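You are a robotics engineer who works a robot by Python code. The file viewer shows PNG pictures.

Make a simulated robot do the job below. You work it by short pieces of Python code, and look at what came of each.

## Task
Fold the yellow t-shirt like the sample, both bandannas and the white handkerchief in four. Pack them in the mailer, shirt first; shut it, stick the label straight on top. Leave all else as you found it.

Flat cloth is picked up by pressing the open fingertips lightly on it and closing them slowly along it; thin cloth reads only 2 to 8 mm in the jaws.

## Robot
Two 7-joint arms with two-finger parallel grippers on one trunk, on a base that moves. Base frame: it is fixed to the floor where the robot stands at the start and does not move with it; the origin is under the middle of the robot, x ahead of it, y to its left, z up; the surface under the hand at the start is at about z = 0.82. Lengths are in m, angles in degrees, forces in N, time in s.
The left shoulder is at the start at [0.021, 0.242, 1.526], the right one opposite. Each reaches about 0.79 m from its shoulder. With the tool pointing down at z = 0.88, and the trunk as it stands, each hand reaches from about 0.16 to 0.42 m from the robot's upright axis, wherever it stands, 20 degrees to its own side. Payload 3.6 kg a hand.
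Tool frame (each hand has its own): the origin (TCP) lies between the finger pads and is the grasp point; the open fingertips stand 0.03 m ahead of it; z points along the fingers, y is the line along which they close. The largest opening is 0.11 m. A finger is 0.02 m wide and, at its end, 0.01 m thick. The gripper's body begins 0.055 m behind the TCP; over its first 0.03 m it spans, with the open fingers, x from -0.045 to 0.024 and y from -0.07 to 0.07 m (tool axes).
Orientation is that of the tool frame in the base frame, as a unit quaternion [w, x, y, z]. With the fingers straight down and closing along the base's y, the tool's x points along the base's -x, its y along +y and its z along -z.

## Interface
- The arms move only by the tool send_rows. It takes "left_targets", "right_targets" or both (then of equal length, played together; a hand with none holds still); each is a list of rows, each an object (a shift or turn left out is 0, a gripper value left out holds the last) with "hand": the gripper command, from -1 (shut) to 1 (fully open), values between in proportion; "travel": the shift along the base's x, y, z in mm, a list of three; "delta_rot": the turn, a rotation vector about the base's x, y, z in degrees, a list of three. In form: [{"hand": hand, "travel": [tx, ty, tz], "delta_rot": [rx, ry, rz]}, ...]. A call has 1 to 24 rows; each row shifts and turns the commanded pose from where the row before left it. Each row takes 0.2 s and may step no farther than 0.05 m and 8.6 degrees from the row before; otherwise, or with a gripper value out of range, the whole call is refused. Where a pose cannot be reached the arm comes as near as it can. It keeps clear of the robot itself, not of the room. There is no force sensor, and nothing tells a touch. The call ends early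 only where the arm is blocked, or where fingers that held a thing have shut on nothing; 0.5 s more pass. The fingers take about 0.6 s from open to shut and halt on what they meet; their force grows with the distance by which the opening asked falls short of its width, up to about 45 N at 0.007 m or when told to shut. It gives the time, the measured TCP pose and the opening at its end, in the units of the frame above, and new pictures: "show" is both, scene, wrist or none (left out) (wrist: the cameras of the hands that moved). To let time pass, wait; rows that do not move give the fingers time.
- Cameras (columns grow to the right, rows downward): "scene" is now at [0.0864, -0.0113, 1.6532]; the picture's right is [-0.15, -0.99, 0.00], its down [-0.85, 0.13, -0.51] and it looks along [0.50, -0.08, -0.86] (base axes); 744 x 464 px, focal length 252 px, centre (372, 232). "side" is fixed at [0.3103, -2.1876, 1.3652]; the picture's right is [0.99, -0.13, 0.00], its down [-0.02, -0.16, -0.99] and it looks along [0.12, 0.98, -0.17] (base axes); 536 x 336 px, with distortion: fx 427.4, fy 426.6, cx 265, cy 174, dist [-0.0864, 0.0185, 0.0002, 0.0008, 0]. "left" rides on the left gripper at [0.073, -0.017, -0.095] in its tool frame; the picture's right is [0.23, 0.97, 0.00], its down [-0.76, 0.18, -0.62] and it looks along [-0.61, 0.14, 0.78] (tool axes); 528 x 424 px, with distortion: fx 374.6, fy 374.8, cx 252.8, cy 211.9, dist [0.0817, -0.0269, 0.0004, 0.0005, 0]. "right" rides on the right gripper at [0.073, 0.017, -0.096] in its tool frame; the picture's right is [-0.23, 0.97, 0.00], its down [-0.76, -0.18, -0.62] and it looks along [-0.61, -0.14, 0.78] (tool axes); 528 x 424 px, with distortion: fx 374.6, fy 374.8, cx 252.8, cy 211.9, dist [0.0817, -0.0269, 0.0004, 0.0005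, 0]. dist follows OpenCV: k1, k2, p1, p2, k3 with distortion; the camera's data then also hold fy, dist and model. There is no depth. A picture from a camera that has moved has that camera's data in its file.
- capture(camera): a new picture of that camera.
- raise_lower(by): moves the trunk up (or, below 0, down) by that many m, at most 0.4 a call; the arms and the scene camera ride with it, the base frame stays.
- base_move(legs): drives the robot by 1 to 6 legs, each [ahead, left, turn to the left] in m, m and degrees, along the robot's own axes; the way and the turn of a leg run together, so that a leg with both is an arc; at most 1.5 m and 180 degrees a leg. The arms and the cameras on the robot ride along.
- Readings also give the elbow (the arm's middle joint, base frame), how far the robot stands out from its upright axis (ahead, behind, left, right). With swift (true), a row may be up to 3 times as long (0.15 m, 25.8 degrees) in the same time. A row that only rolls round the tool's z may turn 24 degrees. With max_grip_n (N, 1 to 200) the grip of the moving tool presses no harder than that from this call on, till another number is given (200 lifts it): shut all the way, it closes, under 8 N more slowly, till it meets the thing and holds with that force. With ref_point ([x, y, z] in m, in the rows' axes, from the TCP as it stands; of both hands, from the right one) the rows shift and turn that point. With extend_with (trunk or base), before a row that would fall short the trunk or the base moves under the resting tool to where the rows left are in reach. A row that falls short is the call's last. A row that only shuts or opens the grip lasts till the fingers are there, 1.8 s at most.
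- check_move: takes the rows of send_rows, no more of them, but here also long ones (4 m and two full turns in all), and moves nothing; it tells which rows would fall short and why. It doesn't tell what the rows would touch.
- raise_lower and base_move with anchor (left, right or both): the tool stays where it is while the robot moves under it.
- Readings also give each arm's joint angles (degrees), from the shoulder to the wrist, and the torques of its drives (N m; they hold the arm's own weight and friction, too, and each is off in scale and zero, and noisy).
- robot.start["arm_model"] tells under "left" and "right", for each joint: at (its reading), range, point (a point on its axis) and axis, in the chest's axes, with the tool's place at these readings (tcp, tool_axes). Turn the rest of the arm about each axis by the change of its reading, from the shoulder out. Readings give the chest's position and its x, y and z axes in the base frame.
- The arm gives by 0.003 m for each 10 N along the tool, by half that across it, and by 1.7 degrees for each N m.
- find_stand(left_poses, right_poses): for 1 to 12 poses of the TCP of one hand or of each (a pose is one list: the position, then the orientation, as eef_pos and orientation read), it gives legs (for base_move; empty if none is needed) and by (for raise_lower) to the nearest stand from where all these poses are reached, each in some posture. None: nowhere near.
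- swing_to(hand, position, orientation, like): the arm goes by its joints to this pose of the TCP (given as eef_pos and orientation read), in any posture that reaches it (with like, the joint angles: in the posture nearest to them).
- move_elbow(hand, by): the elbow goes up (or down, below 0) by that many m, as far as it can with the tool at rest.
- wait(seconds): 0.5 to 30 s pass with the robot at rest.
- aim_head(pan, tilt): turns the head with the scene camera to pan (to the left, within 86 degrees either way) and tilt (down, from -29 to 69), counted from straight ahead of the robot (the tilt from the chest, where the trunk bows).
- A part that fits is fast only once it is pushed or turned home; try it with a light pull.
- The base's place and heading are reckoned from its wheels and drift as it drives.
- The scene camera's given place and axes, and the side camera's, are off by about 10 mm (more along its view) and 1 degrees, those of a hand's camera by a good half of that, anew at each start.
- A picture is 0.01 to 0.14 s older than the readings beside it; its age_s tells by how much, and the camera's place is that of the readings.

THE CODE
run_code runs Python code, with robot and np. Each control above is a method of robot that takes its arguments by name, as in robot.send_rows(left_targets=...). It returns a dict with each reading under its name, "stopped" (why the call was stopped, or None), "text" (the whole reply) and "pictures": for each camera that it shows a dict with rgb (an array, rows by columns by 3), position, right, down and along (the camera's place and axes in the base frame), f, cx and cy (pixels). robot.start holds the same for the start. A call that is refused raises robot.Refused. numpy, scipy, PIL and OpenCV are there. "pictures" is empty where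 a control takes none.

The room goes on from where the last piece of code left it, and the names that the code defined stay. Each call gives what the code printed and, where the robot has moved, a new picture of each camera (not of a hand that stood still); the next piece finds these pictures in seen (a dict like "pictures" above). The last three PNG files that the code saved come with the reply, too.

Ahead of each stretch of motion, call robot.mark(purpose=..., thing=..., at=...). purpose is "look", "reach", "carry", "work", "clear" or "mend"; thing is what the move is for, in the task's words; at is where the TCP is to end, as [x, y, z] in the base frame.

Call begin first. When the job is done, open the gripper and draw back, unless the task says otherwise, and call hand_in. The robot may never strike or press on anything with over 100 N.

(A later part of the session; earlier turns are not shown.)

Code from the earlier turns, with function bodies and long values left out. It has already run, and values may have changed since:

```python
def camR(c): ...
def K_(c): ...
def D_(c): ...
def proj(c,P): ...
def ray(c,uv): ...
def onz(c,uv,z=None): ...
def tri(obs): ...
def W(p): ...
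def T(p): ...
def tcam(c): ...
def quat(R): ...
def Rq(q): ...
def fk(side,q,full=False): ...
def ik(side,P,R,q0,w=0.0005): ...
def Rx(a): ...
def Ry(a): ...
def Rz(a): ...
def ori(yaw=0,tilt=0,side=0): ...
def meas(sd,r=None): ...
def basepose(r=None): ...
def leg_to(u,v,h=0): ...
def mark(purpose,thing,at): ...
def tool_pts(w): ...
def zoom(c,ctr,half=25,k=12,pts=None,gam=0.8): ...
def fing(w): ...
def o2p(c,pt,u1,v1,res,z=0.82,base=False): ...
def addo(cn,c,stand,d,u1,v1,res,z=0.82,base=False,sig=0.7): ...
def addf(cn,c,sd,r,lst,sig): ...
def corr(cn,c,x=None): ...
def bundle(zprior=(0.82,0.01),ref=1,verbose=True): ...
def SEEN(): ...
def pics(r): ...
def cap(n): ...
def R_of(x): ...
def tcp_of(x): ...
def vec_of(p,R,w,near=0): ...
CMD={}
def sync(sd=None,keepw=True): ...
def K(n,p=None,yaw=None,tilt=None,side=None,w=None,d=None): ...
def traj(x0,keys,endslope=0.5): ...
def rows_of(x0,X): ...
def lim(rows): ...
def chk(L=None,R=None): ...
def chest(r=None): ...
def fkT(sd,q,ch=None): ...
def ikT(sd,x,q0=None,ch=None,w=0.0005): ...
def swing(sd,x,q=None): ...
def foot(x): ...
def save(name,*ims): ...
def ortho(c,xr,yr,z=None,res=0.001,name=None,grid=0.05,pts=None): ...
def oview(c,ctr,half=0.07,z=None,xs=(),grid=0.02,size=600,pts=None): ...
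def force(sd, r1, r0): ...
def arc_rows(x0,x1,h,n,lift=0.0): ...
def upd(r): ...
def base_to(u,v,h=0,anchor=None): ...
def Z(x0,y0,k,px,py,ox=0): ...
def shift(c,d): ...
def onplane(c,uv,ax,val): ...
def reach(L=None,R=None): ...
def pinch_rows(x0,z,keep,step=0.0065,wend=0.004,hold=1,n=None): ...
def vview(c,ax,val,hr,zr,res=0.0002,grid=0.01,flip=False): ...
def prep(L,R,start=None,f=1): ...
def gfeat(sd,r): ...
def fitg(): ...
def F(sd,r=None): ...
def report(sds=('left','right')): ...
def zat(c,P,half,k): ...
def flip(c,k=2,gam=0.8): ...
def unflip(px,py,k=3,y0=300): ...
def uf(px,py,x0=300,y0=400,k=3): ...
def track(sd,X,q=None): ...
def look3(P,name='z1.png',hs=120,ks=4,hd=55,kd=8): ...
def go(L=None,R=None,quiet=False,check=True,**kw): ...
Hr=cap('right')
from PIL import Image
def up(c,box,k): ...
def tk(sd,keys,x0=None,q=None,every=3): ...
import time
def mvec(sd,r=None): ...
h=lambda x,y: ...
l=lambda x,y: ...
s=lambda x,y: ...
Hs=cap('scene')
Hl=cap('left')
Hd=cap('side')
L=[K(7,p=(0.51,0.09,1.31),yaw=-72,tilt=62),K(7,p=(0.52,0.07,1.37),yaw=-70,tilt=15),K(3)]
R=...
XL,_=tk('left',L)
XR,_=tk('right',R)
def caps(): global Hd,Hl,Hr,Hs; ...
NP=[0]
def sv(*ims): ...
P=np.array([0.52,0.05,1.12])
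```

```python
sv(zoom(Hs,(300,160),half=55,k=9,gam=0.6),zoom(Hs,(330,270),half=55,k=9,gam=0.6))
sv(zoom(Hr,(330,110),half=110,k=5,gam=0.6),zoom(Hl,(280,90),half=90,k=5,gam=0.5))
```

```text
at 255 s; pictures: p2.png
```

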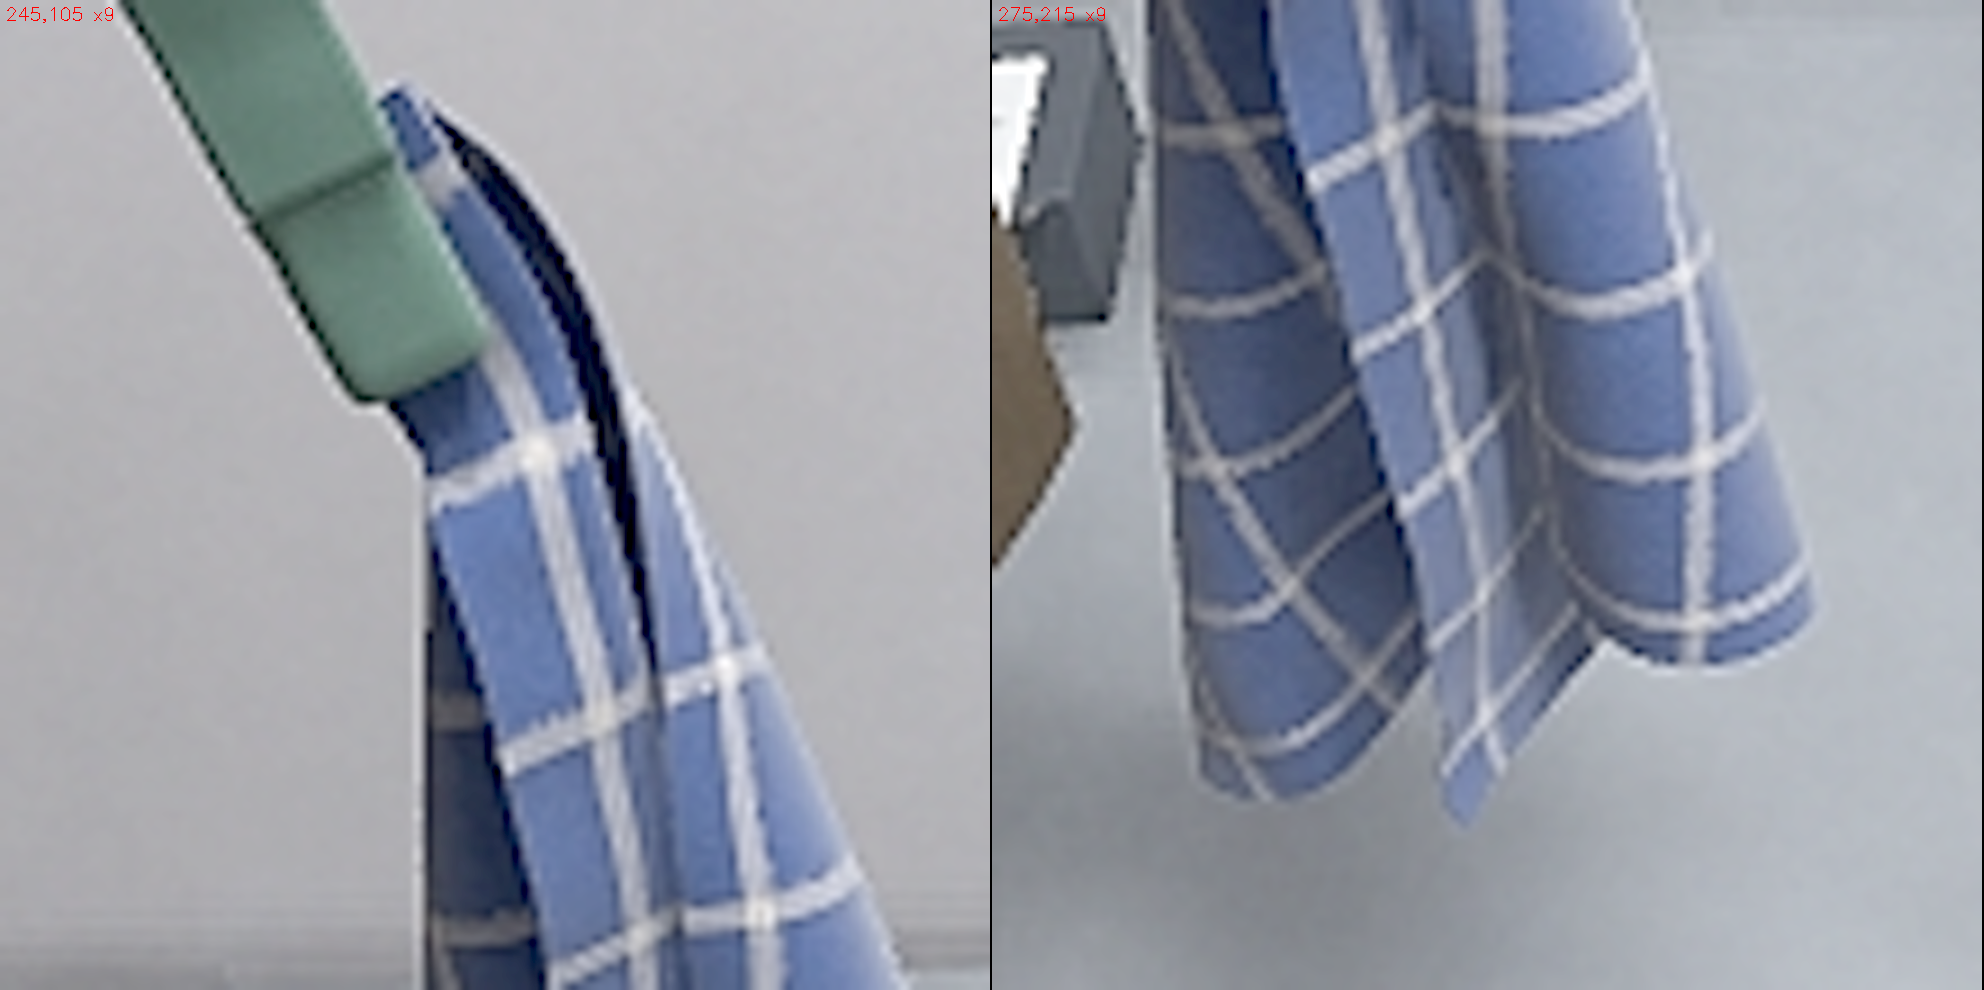

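```python
sv(zoom(Hr,(330,110),half=110,k=4,gam=0.6),zoom(Hl,(280,90),half=90,k=4,gam=0.5),zoom(Hd,(262,155),half=30,k=12,gam=0.6))
```

```text
at 255 s; pictures: none, as the robot has not moved
```

```python
import os
print(os.getcwd(), [(f,os.path.getsize(f)) for f in ['p1.png','p2.png','p3.png','p4.png'] if os.path.exists(f)])
sv(zoom(Hr,(330,110),half=110,k=4,gam=0.6))
sv(zoom(Hl,(280,90),half=90,k=4,gam=0.5),zoom(Hd,(262,155),half=30,k=12,gam=0.6))
```

```text
/workdir/runs/start0 [('p1.png', 1090134), ('p2.png', 1089625), ('p3.png', 1237107), ('p4.png', 1232228)]
at 255 s; pictures: p5.png, p6.png
```

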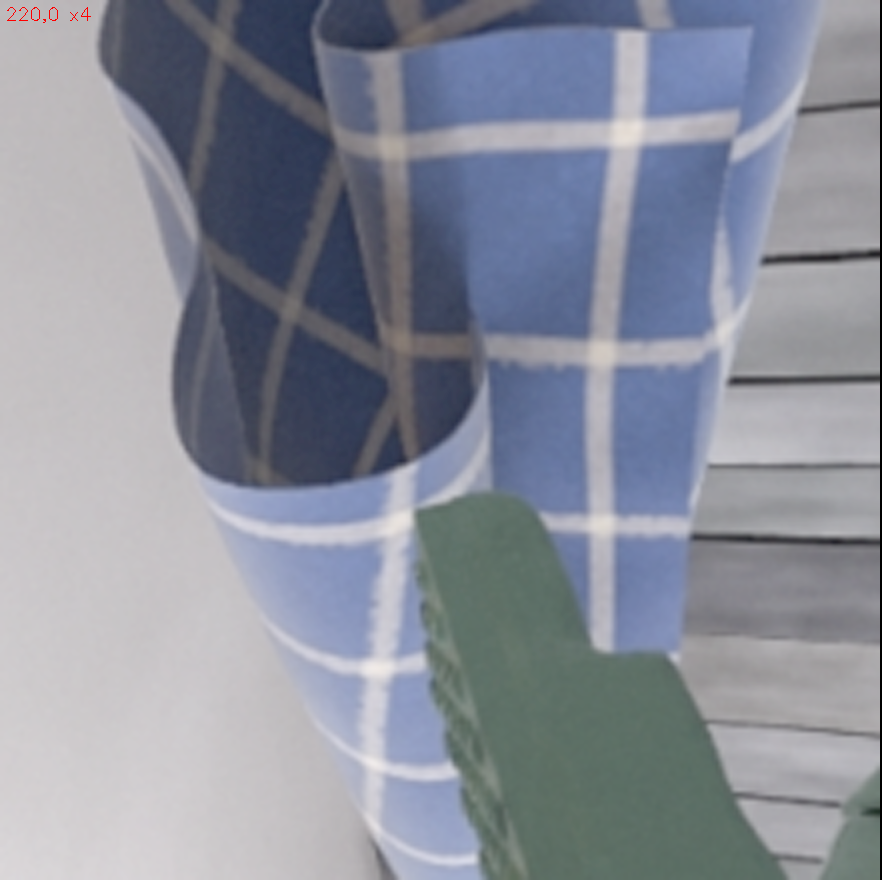

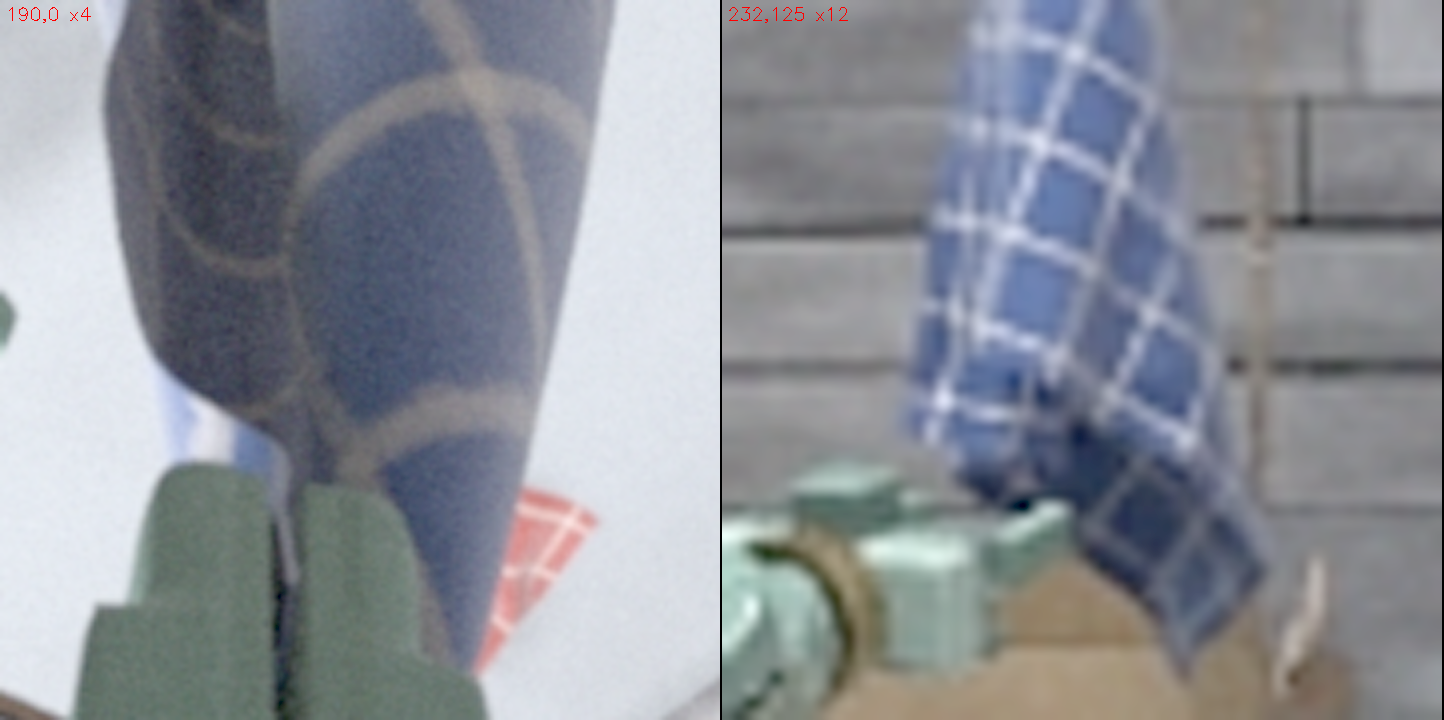

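```python
def sv(*ims):
    NP[0]+=1; nm='p%d.png'%NP[0]; save(nm,*ims)
    if os.path.getsize(nm)>1.1e6:
        a=np.array(Image.open(nm)); 
        for sh in (2,3,4):
            Image.fromarray(((a>>sh)<<sh)+(1<<(sh-1))).save(nm,optimize=True)
            if os.path.getsize(nm)<1.1e6: break
r_=lambda x,y:Z(220,0,4,x,y); h=lambda x,y:Z(275,215,9,x,y,992); s=lambda x,y:Z(232,125,12,x,y,722)
print('tip',tri([(Hr,r_(752,28)),(Hs,h(1465,828))]),tri([(Hr,r_(752,28)),(Hs,h(1465,828)),(Hd,s(905,435))]))
print('x1',tri([(Hr,r_(628,133)),(Hs,h(1487,722))]))
print('xup',tri([(Hr,r_(600,352)),(Hs,h(1480,595))]))
print('xD',tri([(Hr,r_(392,148)),(Hs,h(1578,605))]))
print('Dedge',tri([(Hr,r_(385,50)),(Hs,h(1598,640))]))
print('lobeR',tri([(Hr,r_(405,520)),(Hs,h(1697,625))]))
print('lobeL',tri([(Hs,h(1270,800)),(Hd,s(990,490))]))
```

```text
tip (array([0.477, 0.053, 1.072]), [array([ 16.1, -11.4]), array([ 1.5, -5.2])]) (array([0.471, 0.051, 1.071]), [array([ 27.2, -13.5]), array([ 2.7, -2. ]), array([ 2.2, -0.7])])
x1 (array([0.495, 0.048, 1.084]), [array([ 13.8, -10.6]), array([ 1.8, -4.9])])
xup (array([0.501, 0.045, 1.122]), [array([10.8, -8.4]), array([ 2.1, -4.5])])
xD (array([0.53 , 0.029, 1.075]), [array([ 11.7, -10.9]), array([ 2. , -4.2])])
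Dedge (array([0.53 , 0.026, 1.06 ]), [array([ 10.9, -10.5]), array([ 1.7, -3.7])])
lobeR (array([ 0.51 , -0.008,  1.111]), [array([ 26.9, -23.5]), array([ 6.3, -9.8])])
lobeL (array([0.494, 0.106, 1.036]), [array([0.1, 1.1]), array([ 0.4, -0.2])])
at 255 s; pictures: none, as the robot has not moved
```

```python
caps()
sv(zoom(Hr,(330,110),half=110,k=4,gam=0.6),zoom(Hs,(330,270),half=55,k=8,gam=0.6))
x=mvec('right'); R_=R_of(x)
print(proj(Hs,[x[:3]+R_[:,1]*0.025,x[:3]-R_[:,1]*0.025]), proj(Hr,[x[:3]+R_[:,1]*0.025,x[:3]-R_[:,1]*0.025]))
x=mvec('left'); print(proj(Hs,x[:3]),proj(Hr,x[:3]),proj(Hd,x[:3]))
sv(zat(Hs,mvec('right')[:3],25,12),zat(Hr,x[:3],40,8),zat(Hd,x[:3],20,16))
```

```text
[[414.394 295.613]
 [420.544 276.94 ]] [[325.257 152.243]
 [195.803 179.099]]
[[289.412 145.928]] [[368.661 255.098]] [[257.818 101.152]]
at 258 s; pictures: p7.png, p8.png
```

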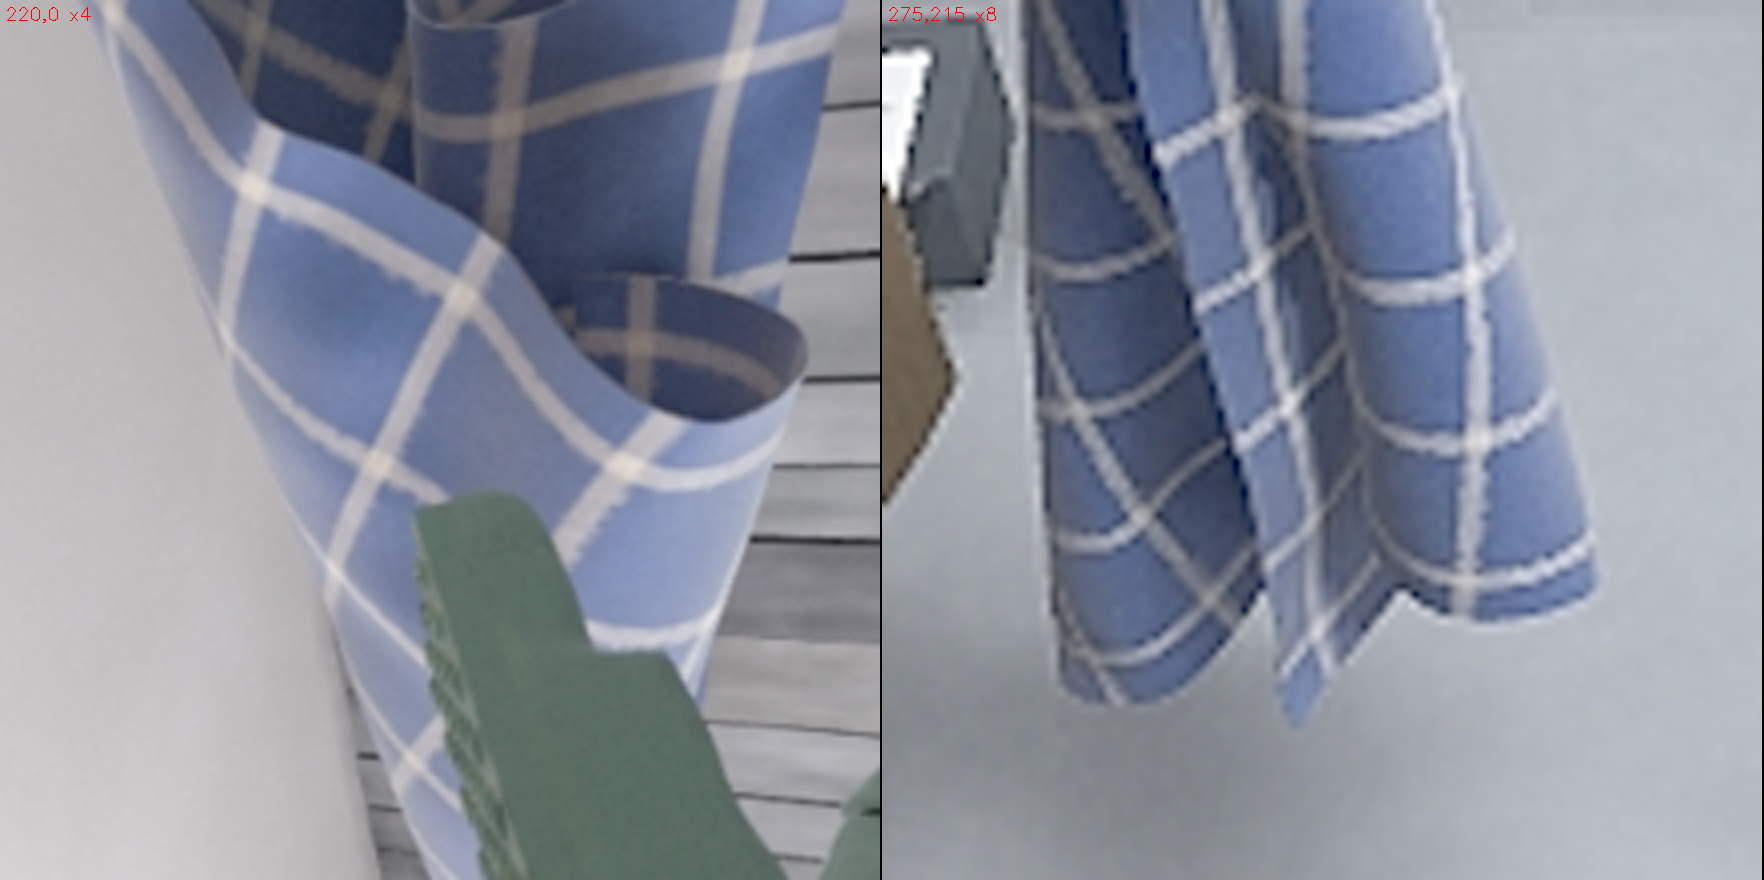

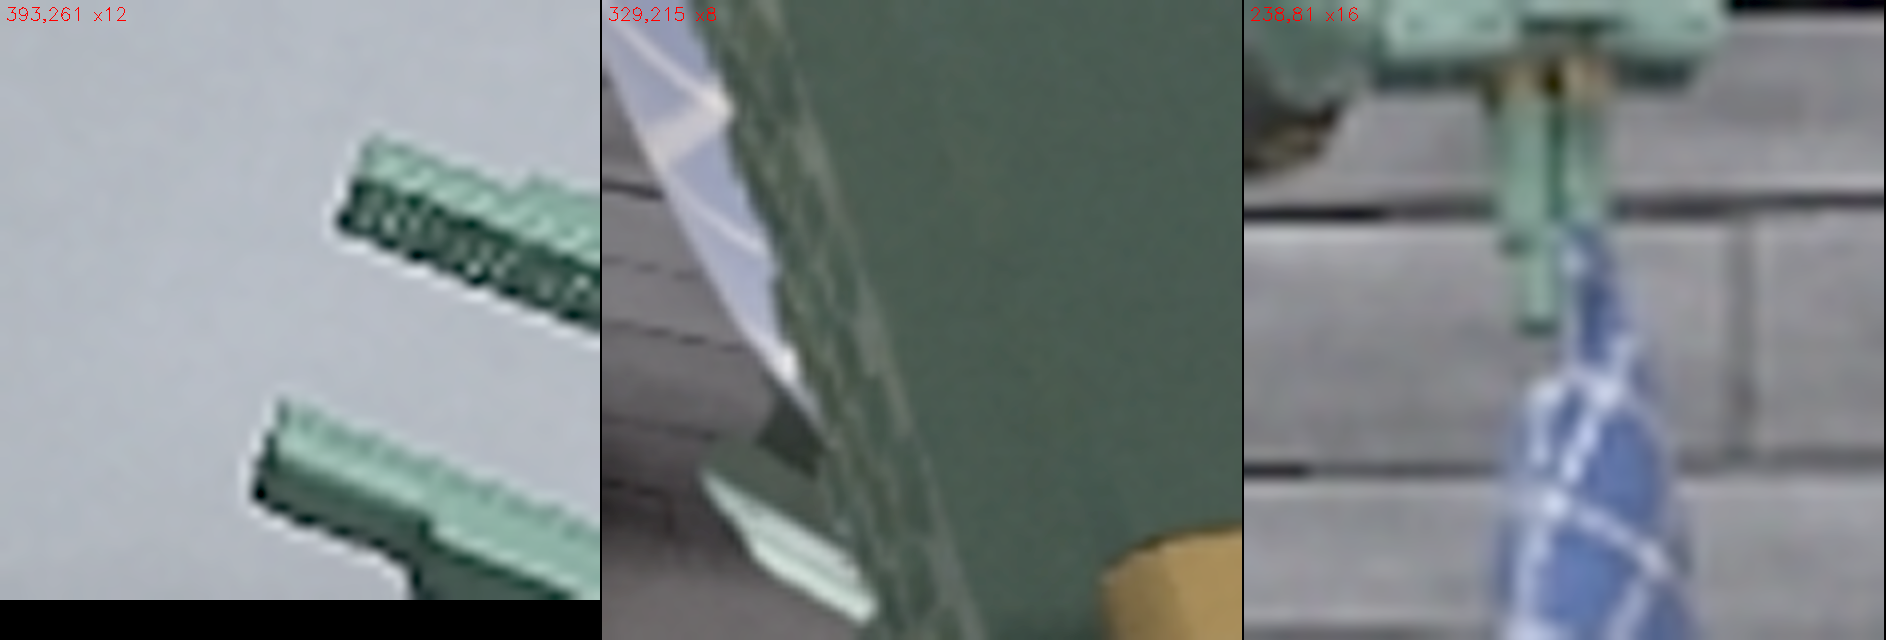

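```python
upd(robot.wait(seconds=6)); caps(); A=(Hs,Hr)
upd(robot.wait(seconds=0.6)); caps()
sv(zoom(A[1],(330,110),half=110,k=3,gam=0.6),zoom(Hr,(330,110),half=110,k=3,gam=0.6))
sv(zoom(A[0],(330,270),half=55,k=7,gam=0.6),zoom(Hs,(330,270),half=55,k=7,gam=0.6))
```

```text
at 267 s; pictures: scene, side, p9.png, p10.png
```

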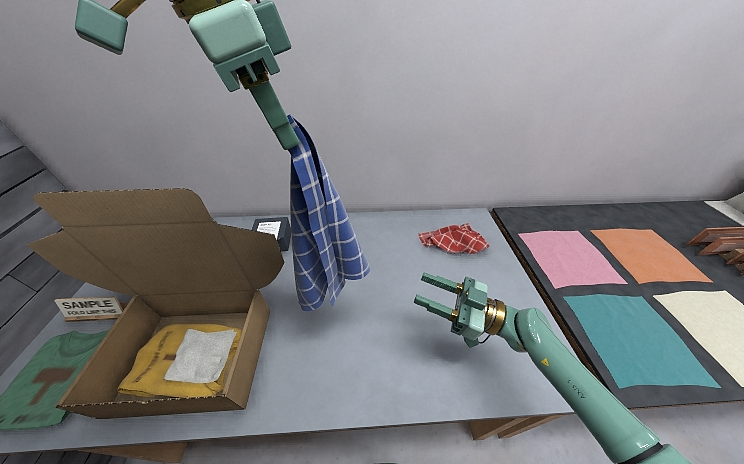

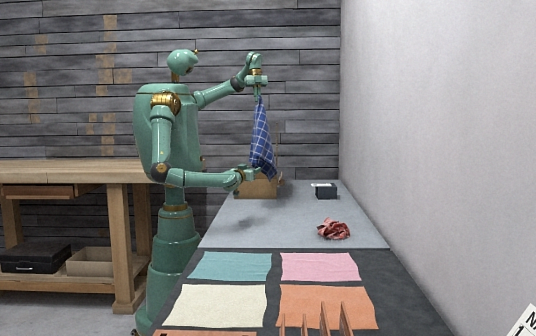

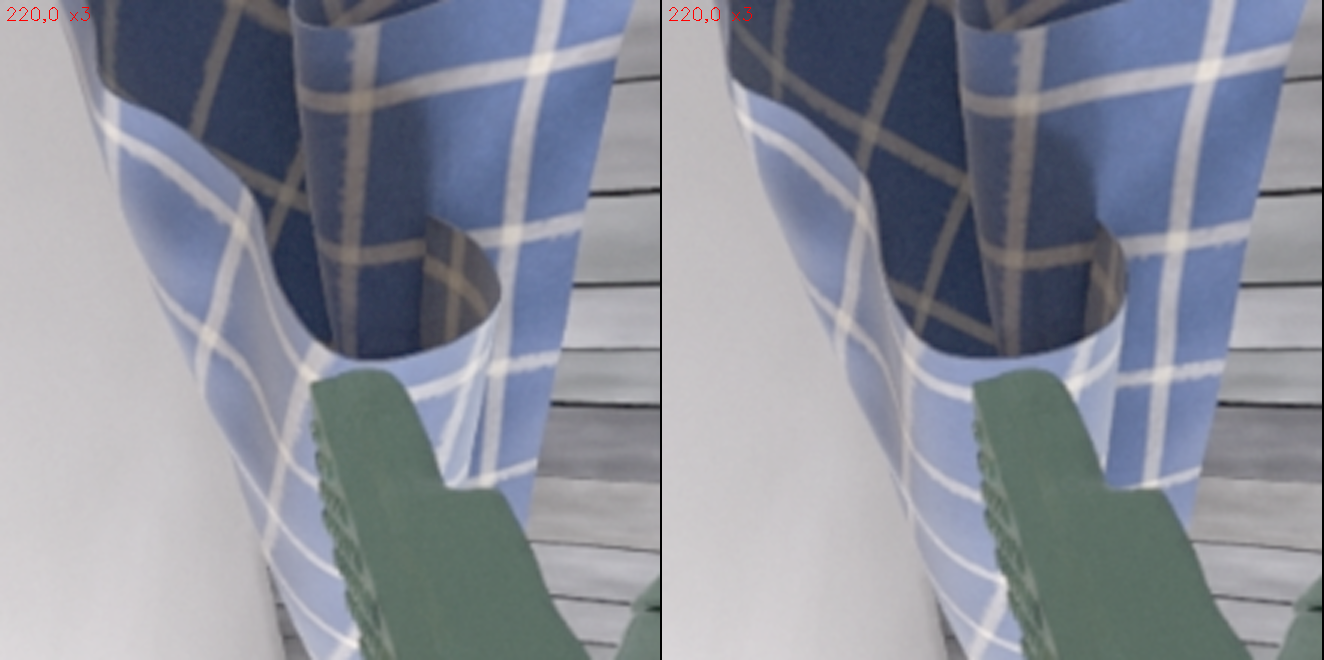

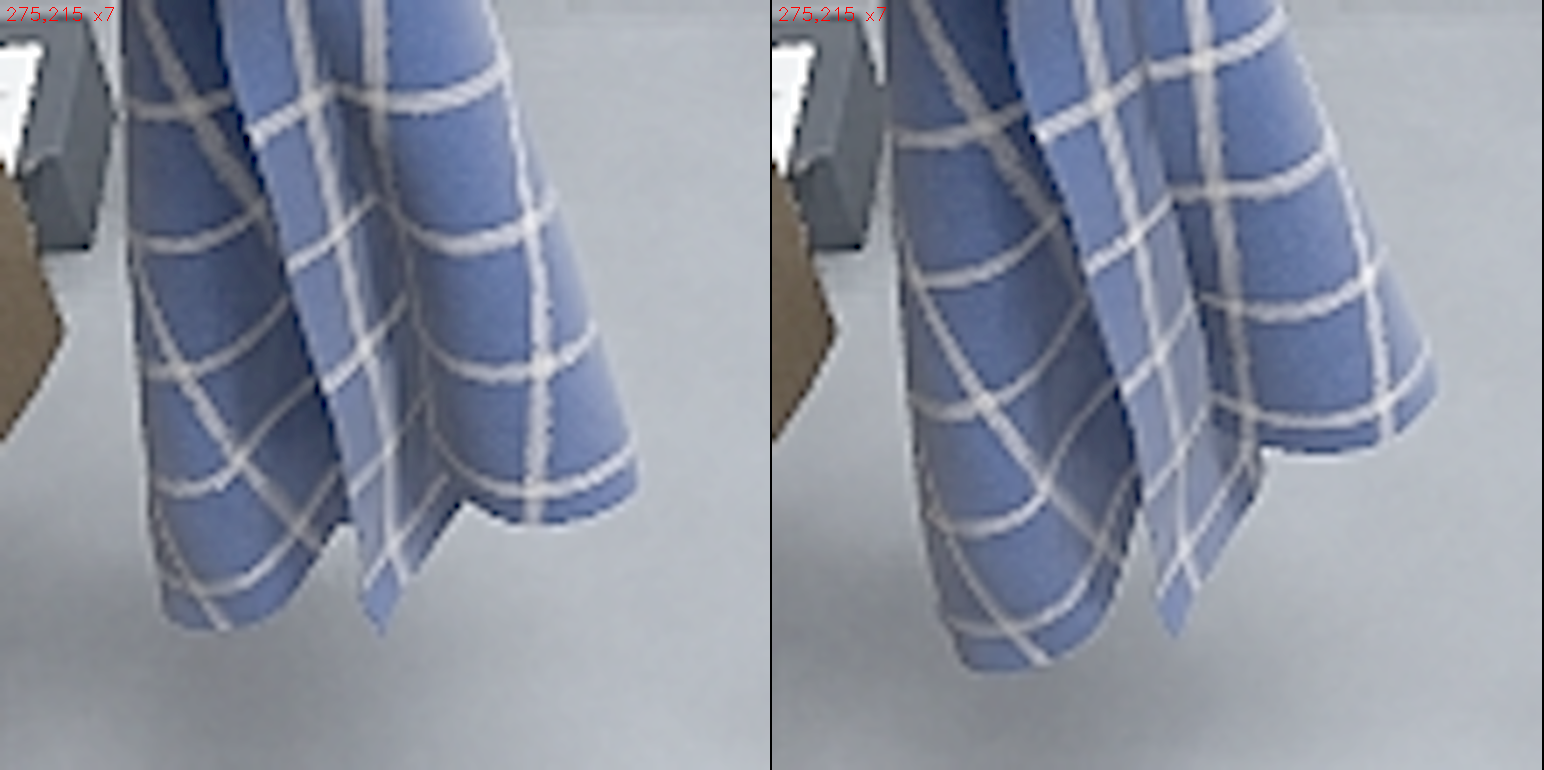

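```python
for (hs,hr),oxr,oxh,pts in [(A,0,0,[((540,62),(393,558)),((515,232),(385,465)),((360,100),(445,478))]),((Hs,Hr),662,772,[((1210,65),(1185,553)),((1180,240),(1175,465)),((1025,105),(1250,455))])]:
    for a,b in pts: print(tri([(hr,Z(220,0,3,*a,oxr)),(hs,Z(275,215,7,*b,oxh))]))
print(onz(Hs,[Z(275,215,7,1175,637,772)],1.065))
```

```text
(array([0.488, 0.048, 1.082]), [array([ 2.5, -1.9]), array([ 0.3, -0.9])])
(array([0.493, 0.046, 1.12 ]), [array([ 1.6, -1.2]), array([ 0.3, -0.6])])
(array([0.521, 0.034, 1.079]), [array([ 6.5, -5.9]), array([ 1. , -2.3])])
(array([0.488, 0.043, 1.082]), [array([-0.3,  0.2]), array([-0. ,  0.1])])
(array([0.492, 0.042, 1.12 ]), [array([ 0.8, -0.6]), array([ 0.1, -0.3])])
(array([0.522, 0.026, 1.08 ]), [array([ 0.3, -0.3]), array([ 0. , -0.1])])
[[0.472 0.047 1.065]]
at 267 s; pictures: none, as the robot has not moved
```

```python
def smooth(x0,x1,n):
    t=np.arange(1,n+1)/n; s=t-np.sin(2*np.pi*t)/(2*np.pi); return np.array(x0)+np.outer(s,np.array(x1)-np.array(x0))
xl=CMD['left'].copy(); xl[:6]=[0.53,0.07,1.37,-8,10,-10]
xr=CMD['right'].copy(); xr[:]=[0.485,-0.03,1.052,48,104,0,0.05]
XL=smooth(CMD['left'],xl,16); XR=smooth(CMD['right'],xr,16)
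print(np.round(track('left',XL)[[7,15]]),np.round(track('right',XR)[[7,15]]))
mark('reach','blue bandanna',(0.52,0.01,1.07))
go(XL,XR); upd(robot.wait(seconds=3)); caps()
P=np.array([0.527,0.017,1.08])
sv(zat(Hs,P,55,7),zat(Hr,P,130,3))
```

```text
[[ 120.   29.  -87.   93.  150. -111.   65.    0.    0.]
 [ 125.   29.  -95.   94.  149. -104.   90.    0.    0.]] [[  -7.   18.  -15.  100.  138.  -48.  -96.    0.    0.]
 [ -12.    5.  -15.   99.  134.  -44. -108.    0.    0.]]
L tip [0.529 0.07  1.37 ] ang [ -8.2   9.6 -10. ] w 0.0018 | err [-0.5  0.   0.4] F [0.3 0.2 0.6] 
   q [125.9, 28.4, -95.3, 93.2, 150.1, -103.5, 89.3] elb [0.36 0.36 1.52]
R tip [ 0.485 -0.03   1.053] ang [ 47.8 104.    0.4] w 0.0497 | err [-0.1  0.   1.1] F [-0.9 -0.7  0.6] 
   q [-12.3, 5.2, -15.3, 99.7, 134.1, -43.8, -107.9] elb [ 0.07 -0.27  1.06]
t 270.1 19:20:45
at 275 s; pictures: scene, right, left, side, p11.png
```

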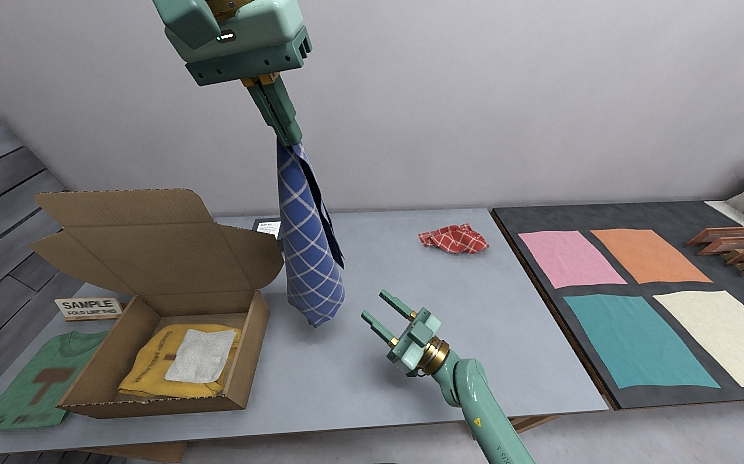

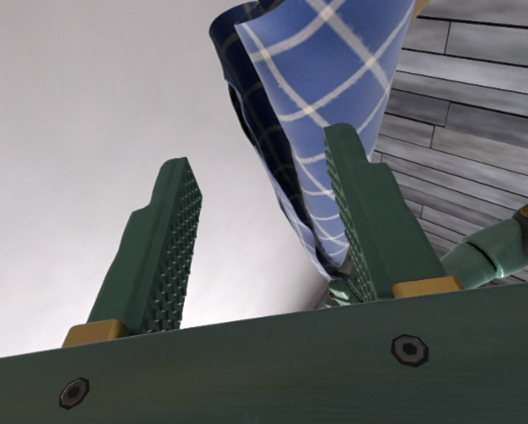

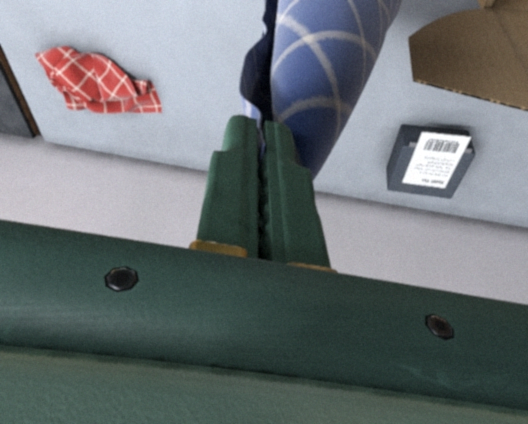

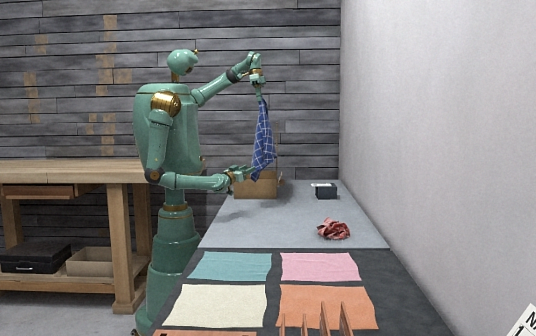

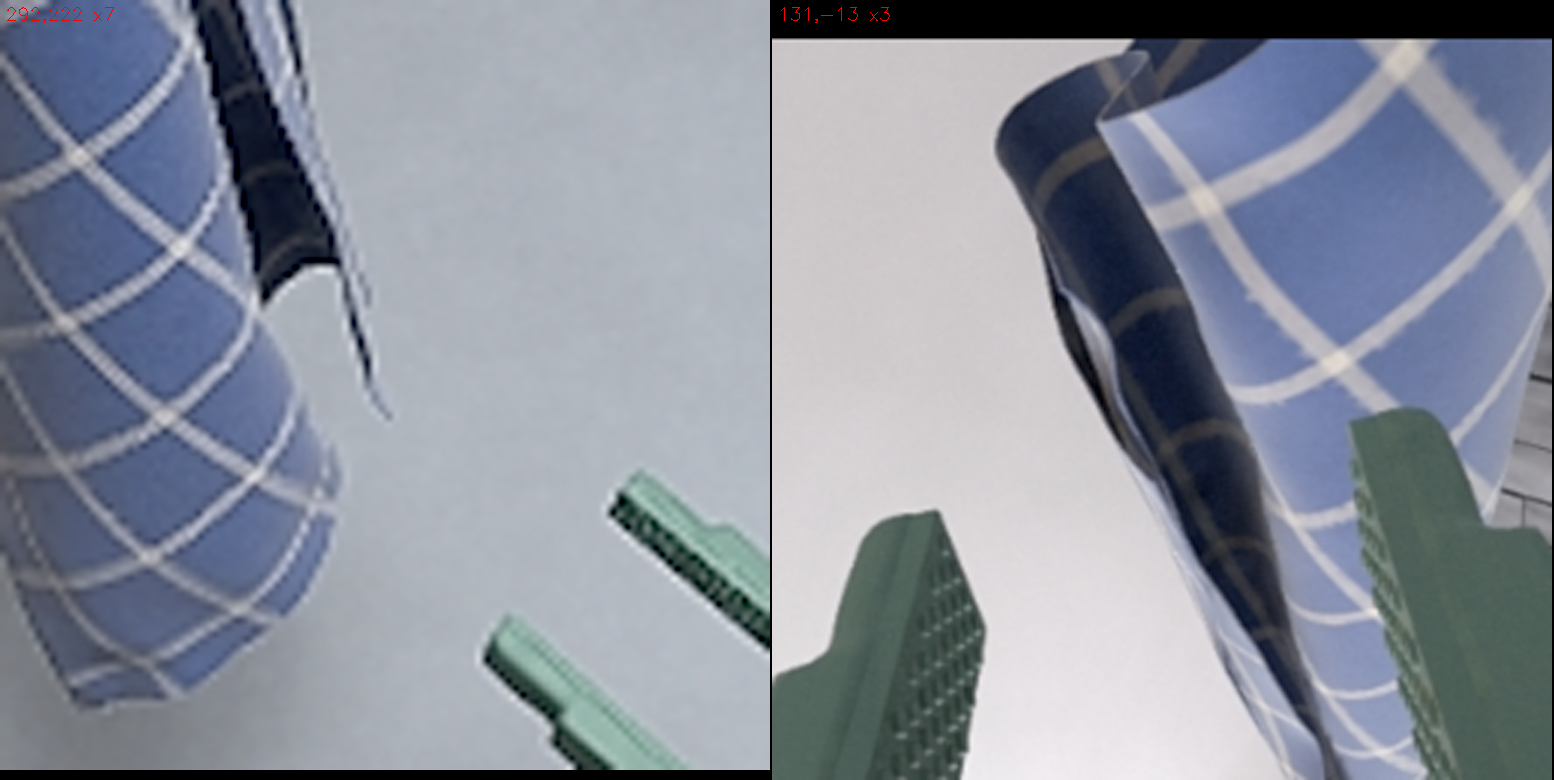

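```python
print(tri([(Hr,Z(131,-13,3,1062,290,772)),(Hs,Z(292,222,7,392,417))]))
S=[]
for i in range(4):
    S.append((cap('scene'),cap('right')))
sv(*[zoom(s[0],(340,280),half=35,k=6,gam=0.6) for s in S])
sv(*[zoom(s[1],(240,90),half=70,k=3,gam=0.6) for s in S])
```

```text
(array([0.536, 0.014, 1.057]), [array([ 6.7, -5.2]), array([ 1.6, -1.1])])
at 278 s; pictures: p12.png, p13.png
```

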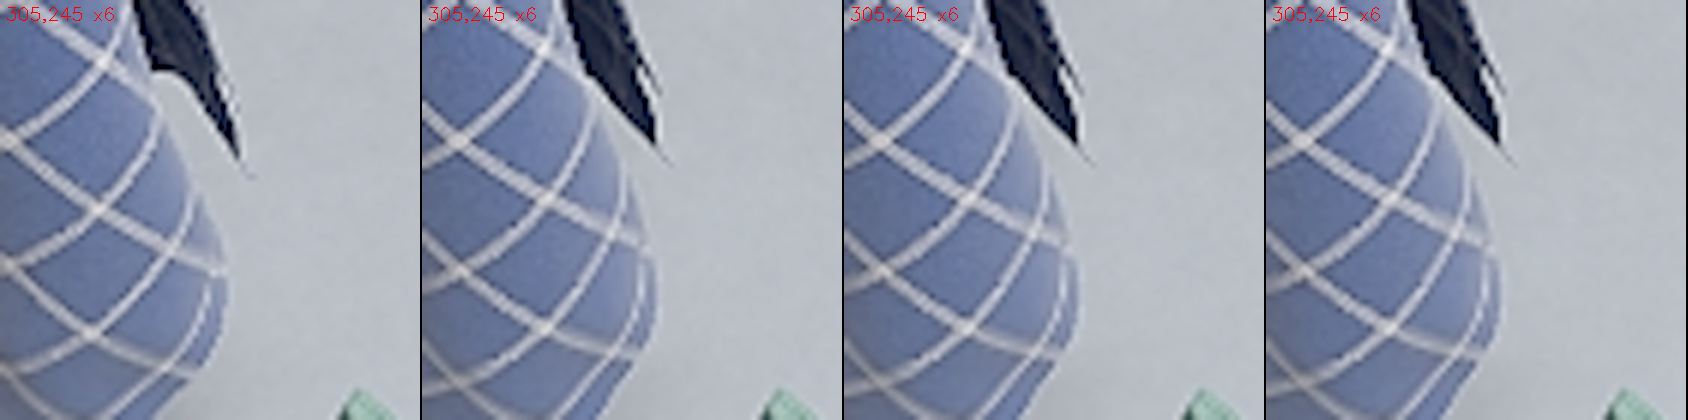

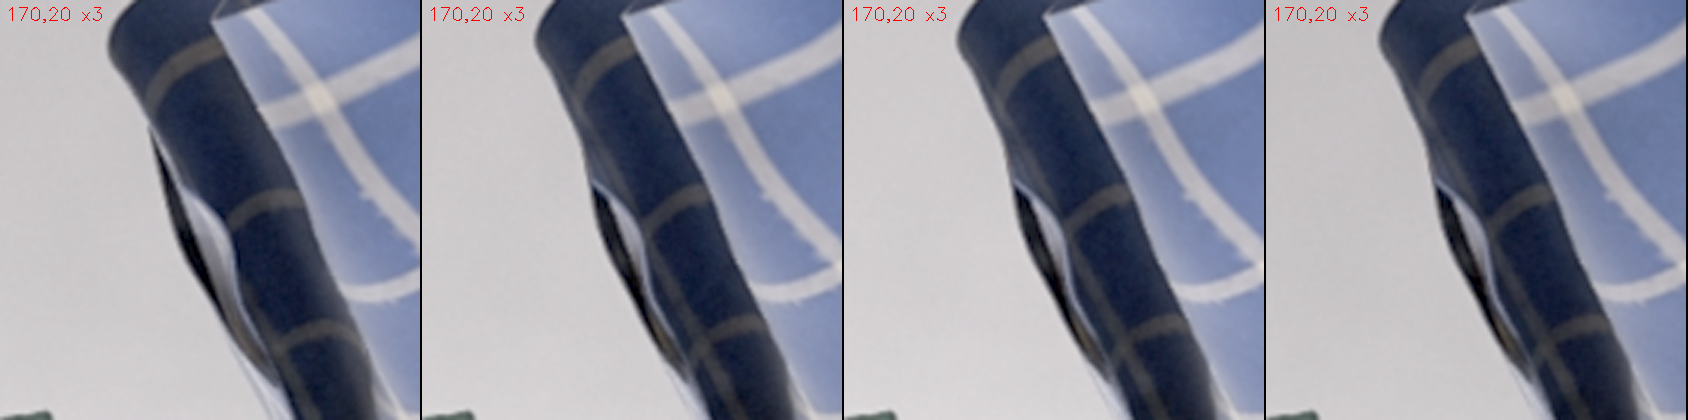

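```python
Hs,Hr=S[-1]; Hd=cap('side')
P,res=tri([(Hr,Z(170,20,3,173,182)),(Hs,Z(305,245,6,250,165))]); print(P,res)
sv(zoom(Hd,proj(Hd,P)[0],half=25,k=14,gam=0.6,pts=proj(Hd,[P])),zoom(Hr,(240,90),half=70,k=5,gam=0.5,pts=proj(Hr,[P,P+[0,0,0.02],P+[0,0,0.04],P+0.03*np.array([.7,.7,0])])),zoom(Hs,(335,260),half=30,k=11,gam=0.5,pts=proj(Hs,[P,P+[0,0,0.02],P+[0,0,0.04],P+0.03*np.array([.7,.7,0])])))
```

```text
[0.55  0.021 1.066] [array([-0.9,  0.7]), array([-0.2,  0.2])]
at 278 s; pictures: none, as the robot has not moved
```

```python
def sv(*ims):
    NP[0]+=1; nm='p%d.png'%NP[0]; save(nm,*ims)
    im=Image.open(nm).convert('RGB')
    if os.path.getsize(nm)>0.95e6:
        im.quantize(256,dither=Image.Dither.NONE).save(nm,optimize=True)
    return nm
Q=[P,P+[0,0,0.02],P+[0,0,0.04],P+0.03*np.array([.7,.7,0])]
n=sv(zoom(Hd,proj(Hd,P)[0],half=25,k=12,gam=0.6,pts=proj(Hd,[P])),zoom(Hr,(240,90),half=70,k=4,gam=0.5,pts=proj(Hr,Q)),zoom(Hs,(335,260),half=30,k=10,gam=0.5,pts=proj(Hs,Q)))
print(os.path.getsize(n),Image.open(n).size,Image.open('p14.png').size,os.path.getsize('p14.png'))
```

```text
676449 (1766, 600) (2066, 700) 859357
at 278 s; pictures: p15.png
```

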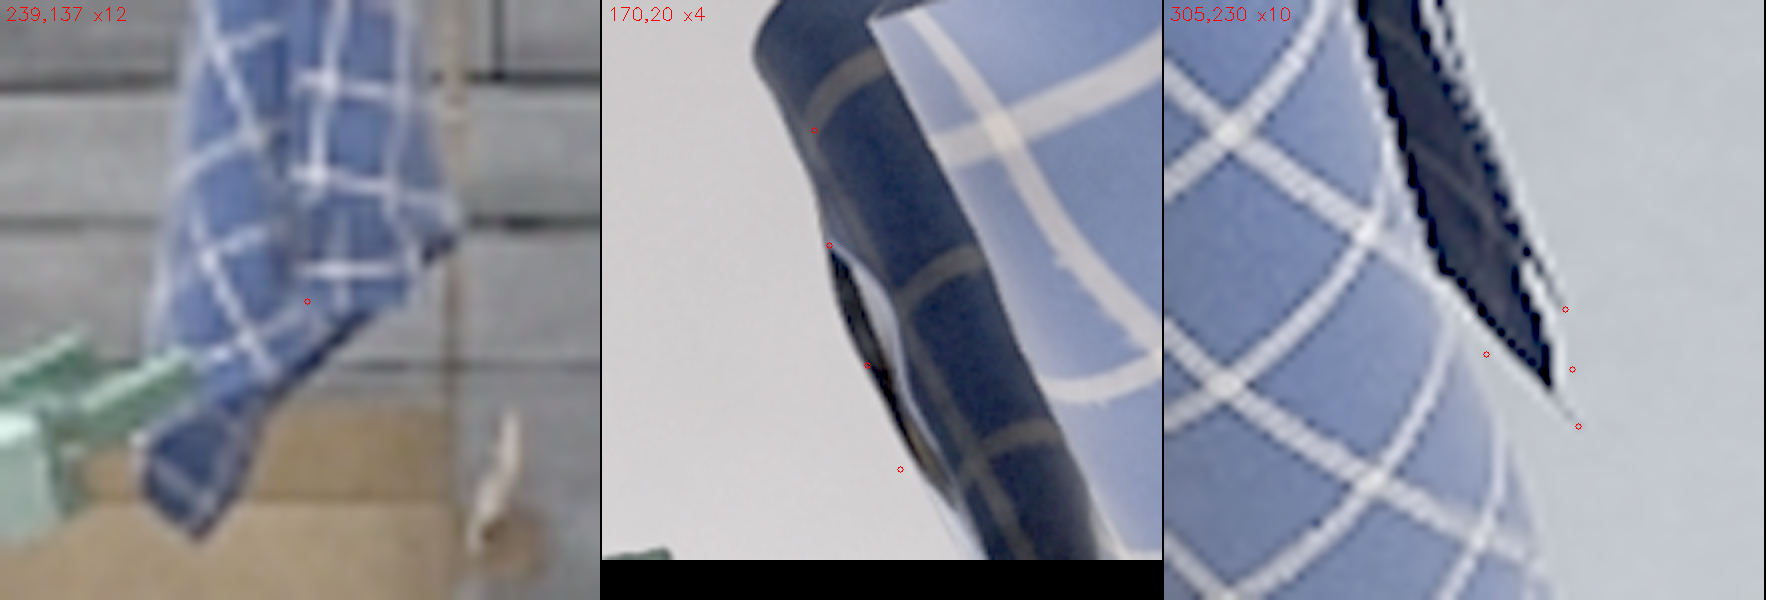

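```python
dR=ori(48,110,0); d=dR[:,2]; lft=np.array([-np.sin(np.radians(48)),np.cos(np.radians(48)),0])
C4=np.array([0.545,0.019,1.063])
go(R=[K(5,p=C4-0.012*d+[0,0,0.008]-0.008*lft,yaw=48,tilt=110,w=0.034)])
upd(robot.wait(seconds=4)); caps()
x=mvec('right'); Q=[x[:3]+R_of(x)[:,1]*s*0.017+d*k for s in(-1,1) for k in (0,0.017,0.034)]
sv(zoom(Hr,(260,130),half=120,k=3,gam=0.5,pts=proj(Hr,Q)),zoom(Hs,(345,275),half=35,k=10,gam=0.5,pts=proj(Hs,Q)))
```

```text
R tip [0.543 0.005 1.068] ang [ 48.7 109.9  -0.3] w 0.0335 | err [-0.6 -0.1  1.4] F [-0.7 -0.4  0.8] 
   q [-0.8, -2.4, -15.1, 86.3, 138.7, -48.3, -112.1] elb [ 0.13 -0.23  1.05]
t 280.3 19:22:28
at 284 s; pictures: scene, right, side, p16.png
```

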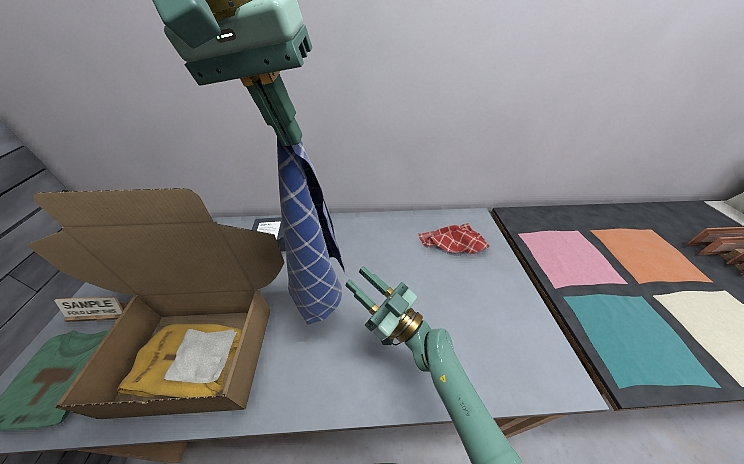

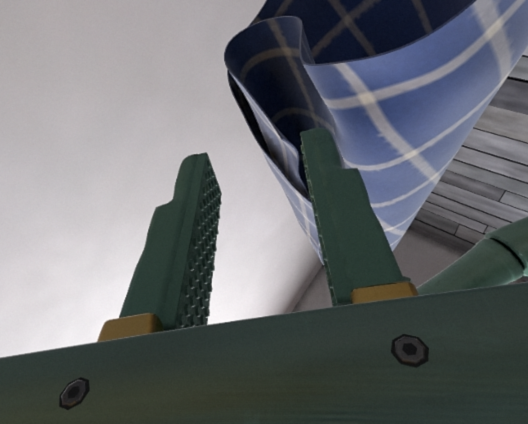

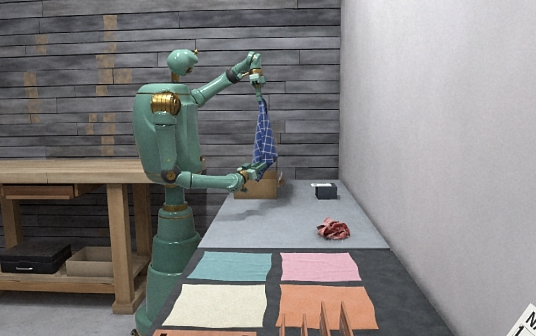

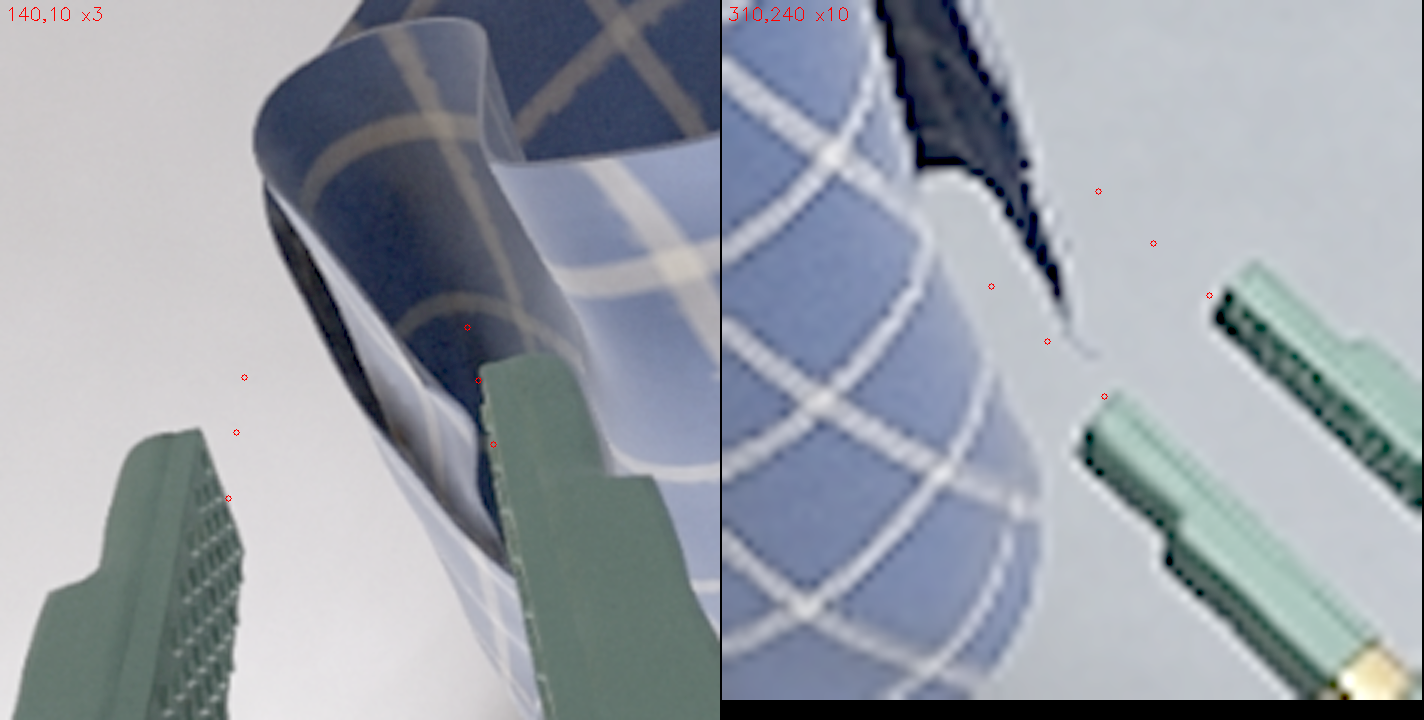

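```python
P,res=tri([(Hr,Z(140,10,3,425,383)),(Hs,Z(310,240,10,1098,355,722))]); print(P,res)
x=mvec('right'); print('tool coords',R_of(x).T@(P-x[:3]))
if np.linalg.norm(P-C4)<0.012:
    tgt=P+0.021*d-0.008*dR[:,0]-0.008*lft
    X=traj(CMD['right'],[K(3,p=tgt),K(2,p=tgt+0.005*lft)]); X[3:,6]=0
    go(R=X); caps()
    sv(zoom(Hr,(260,130),half=120,k=3,gam=0.5),zoom(Hs,(345,275),half=35,k=10,gam=0.5))
```

```text
[0.542 0.019 1.066] [array([-1.4,  1.1]), array([-0.3,  0.2])]
tool coords [0.005 0.009 0.008]
R tip [0.555 0.029 1.083] ang [ 48.5 109.8  -0.2] w 0.0014 | err [-0.5 -0.   1.9] F [0.4 0.2 0.9] 
   q [1.9, -3.8, -18.1, 85.6, 137.0, -43.7, -113.3] elb [ 0.15 -0.22  1.05]
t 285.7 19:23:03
at 287 s; pictures: scene, right, side, p17.png
```

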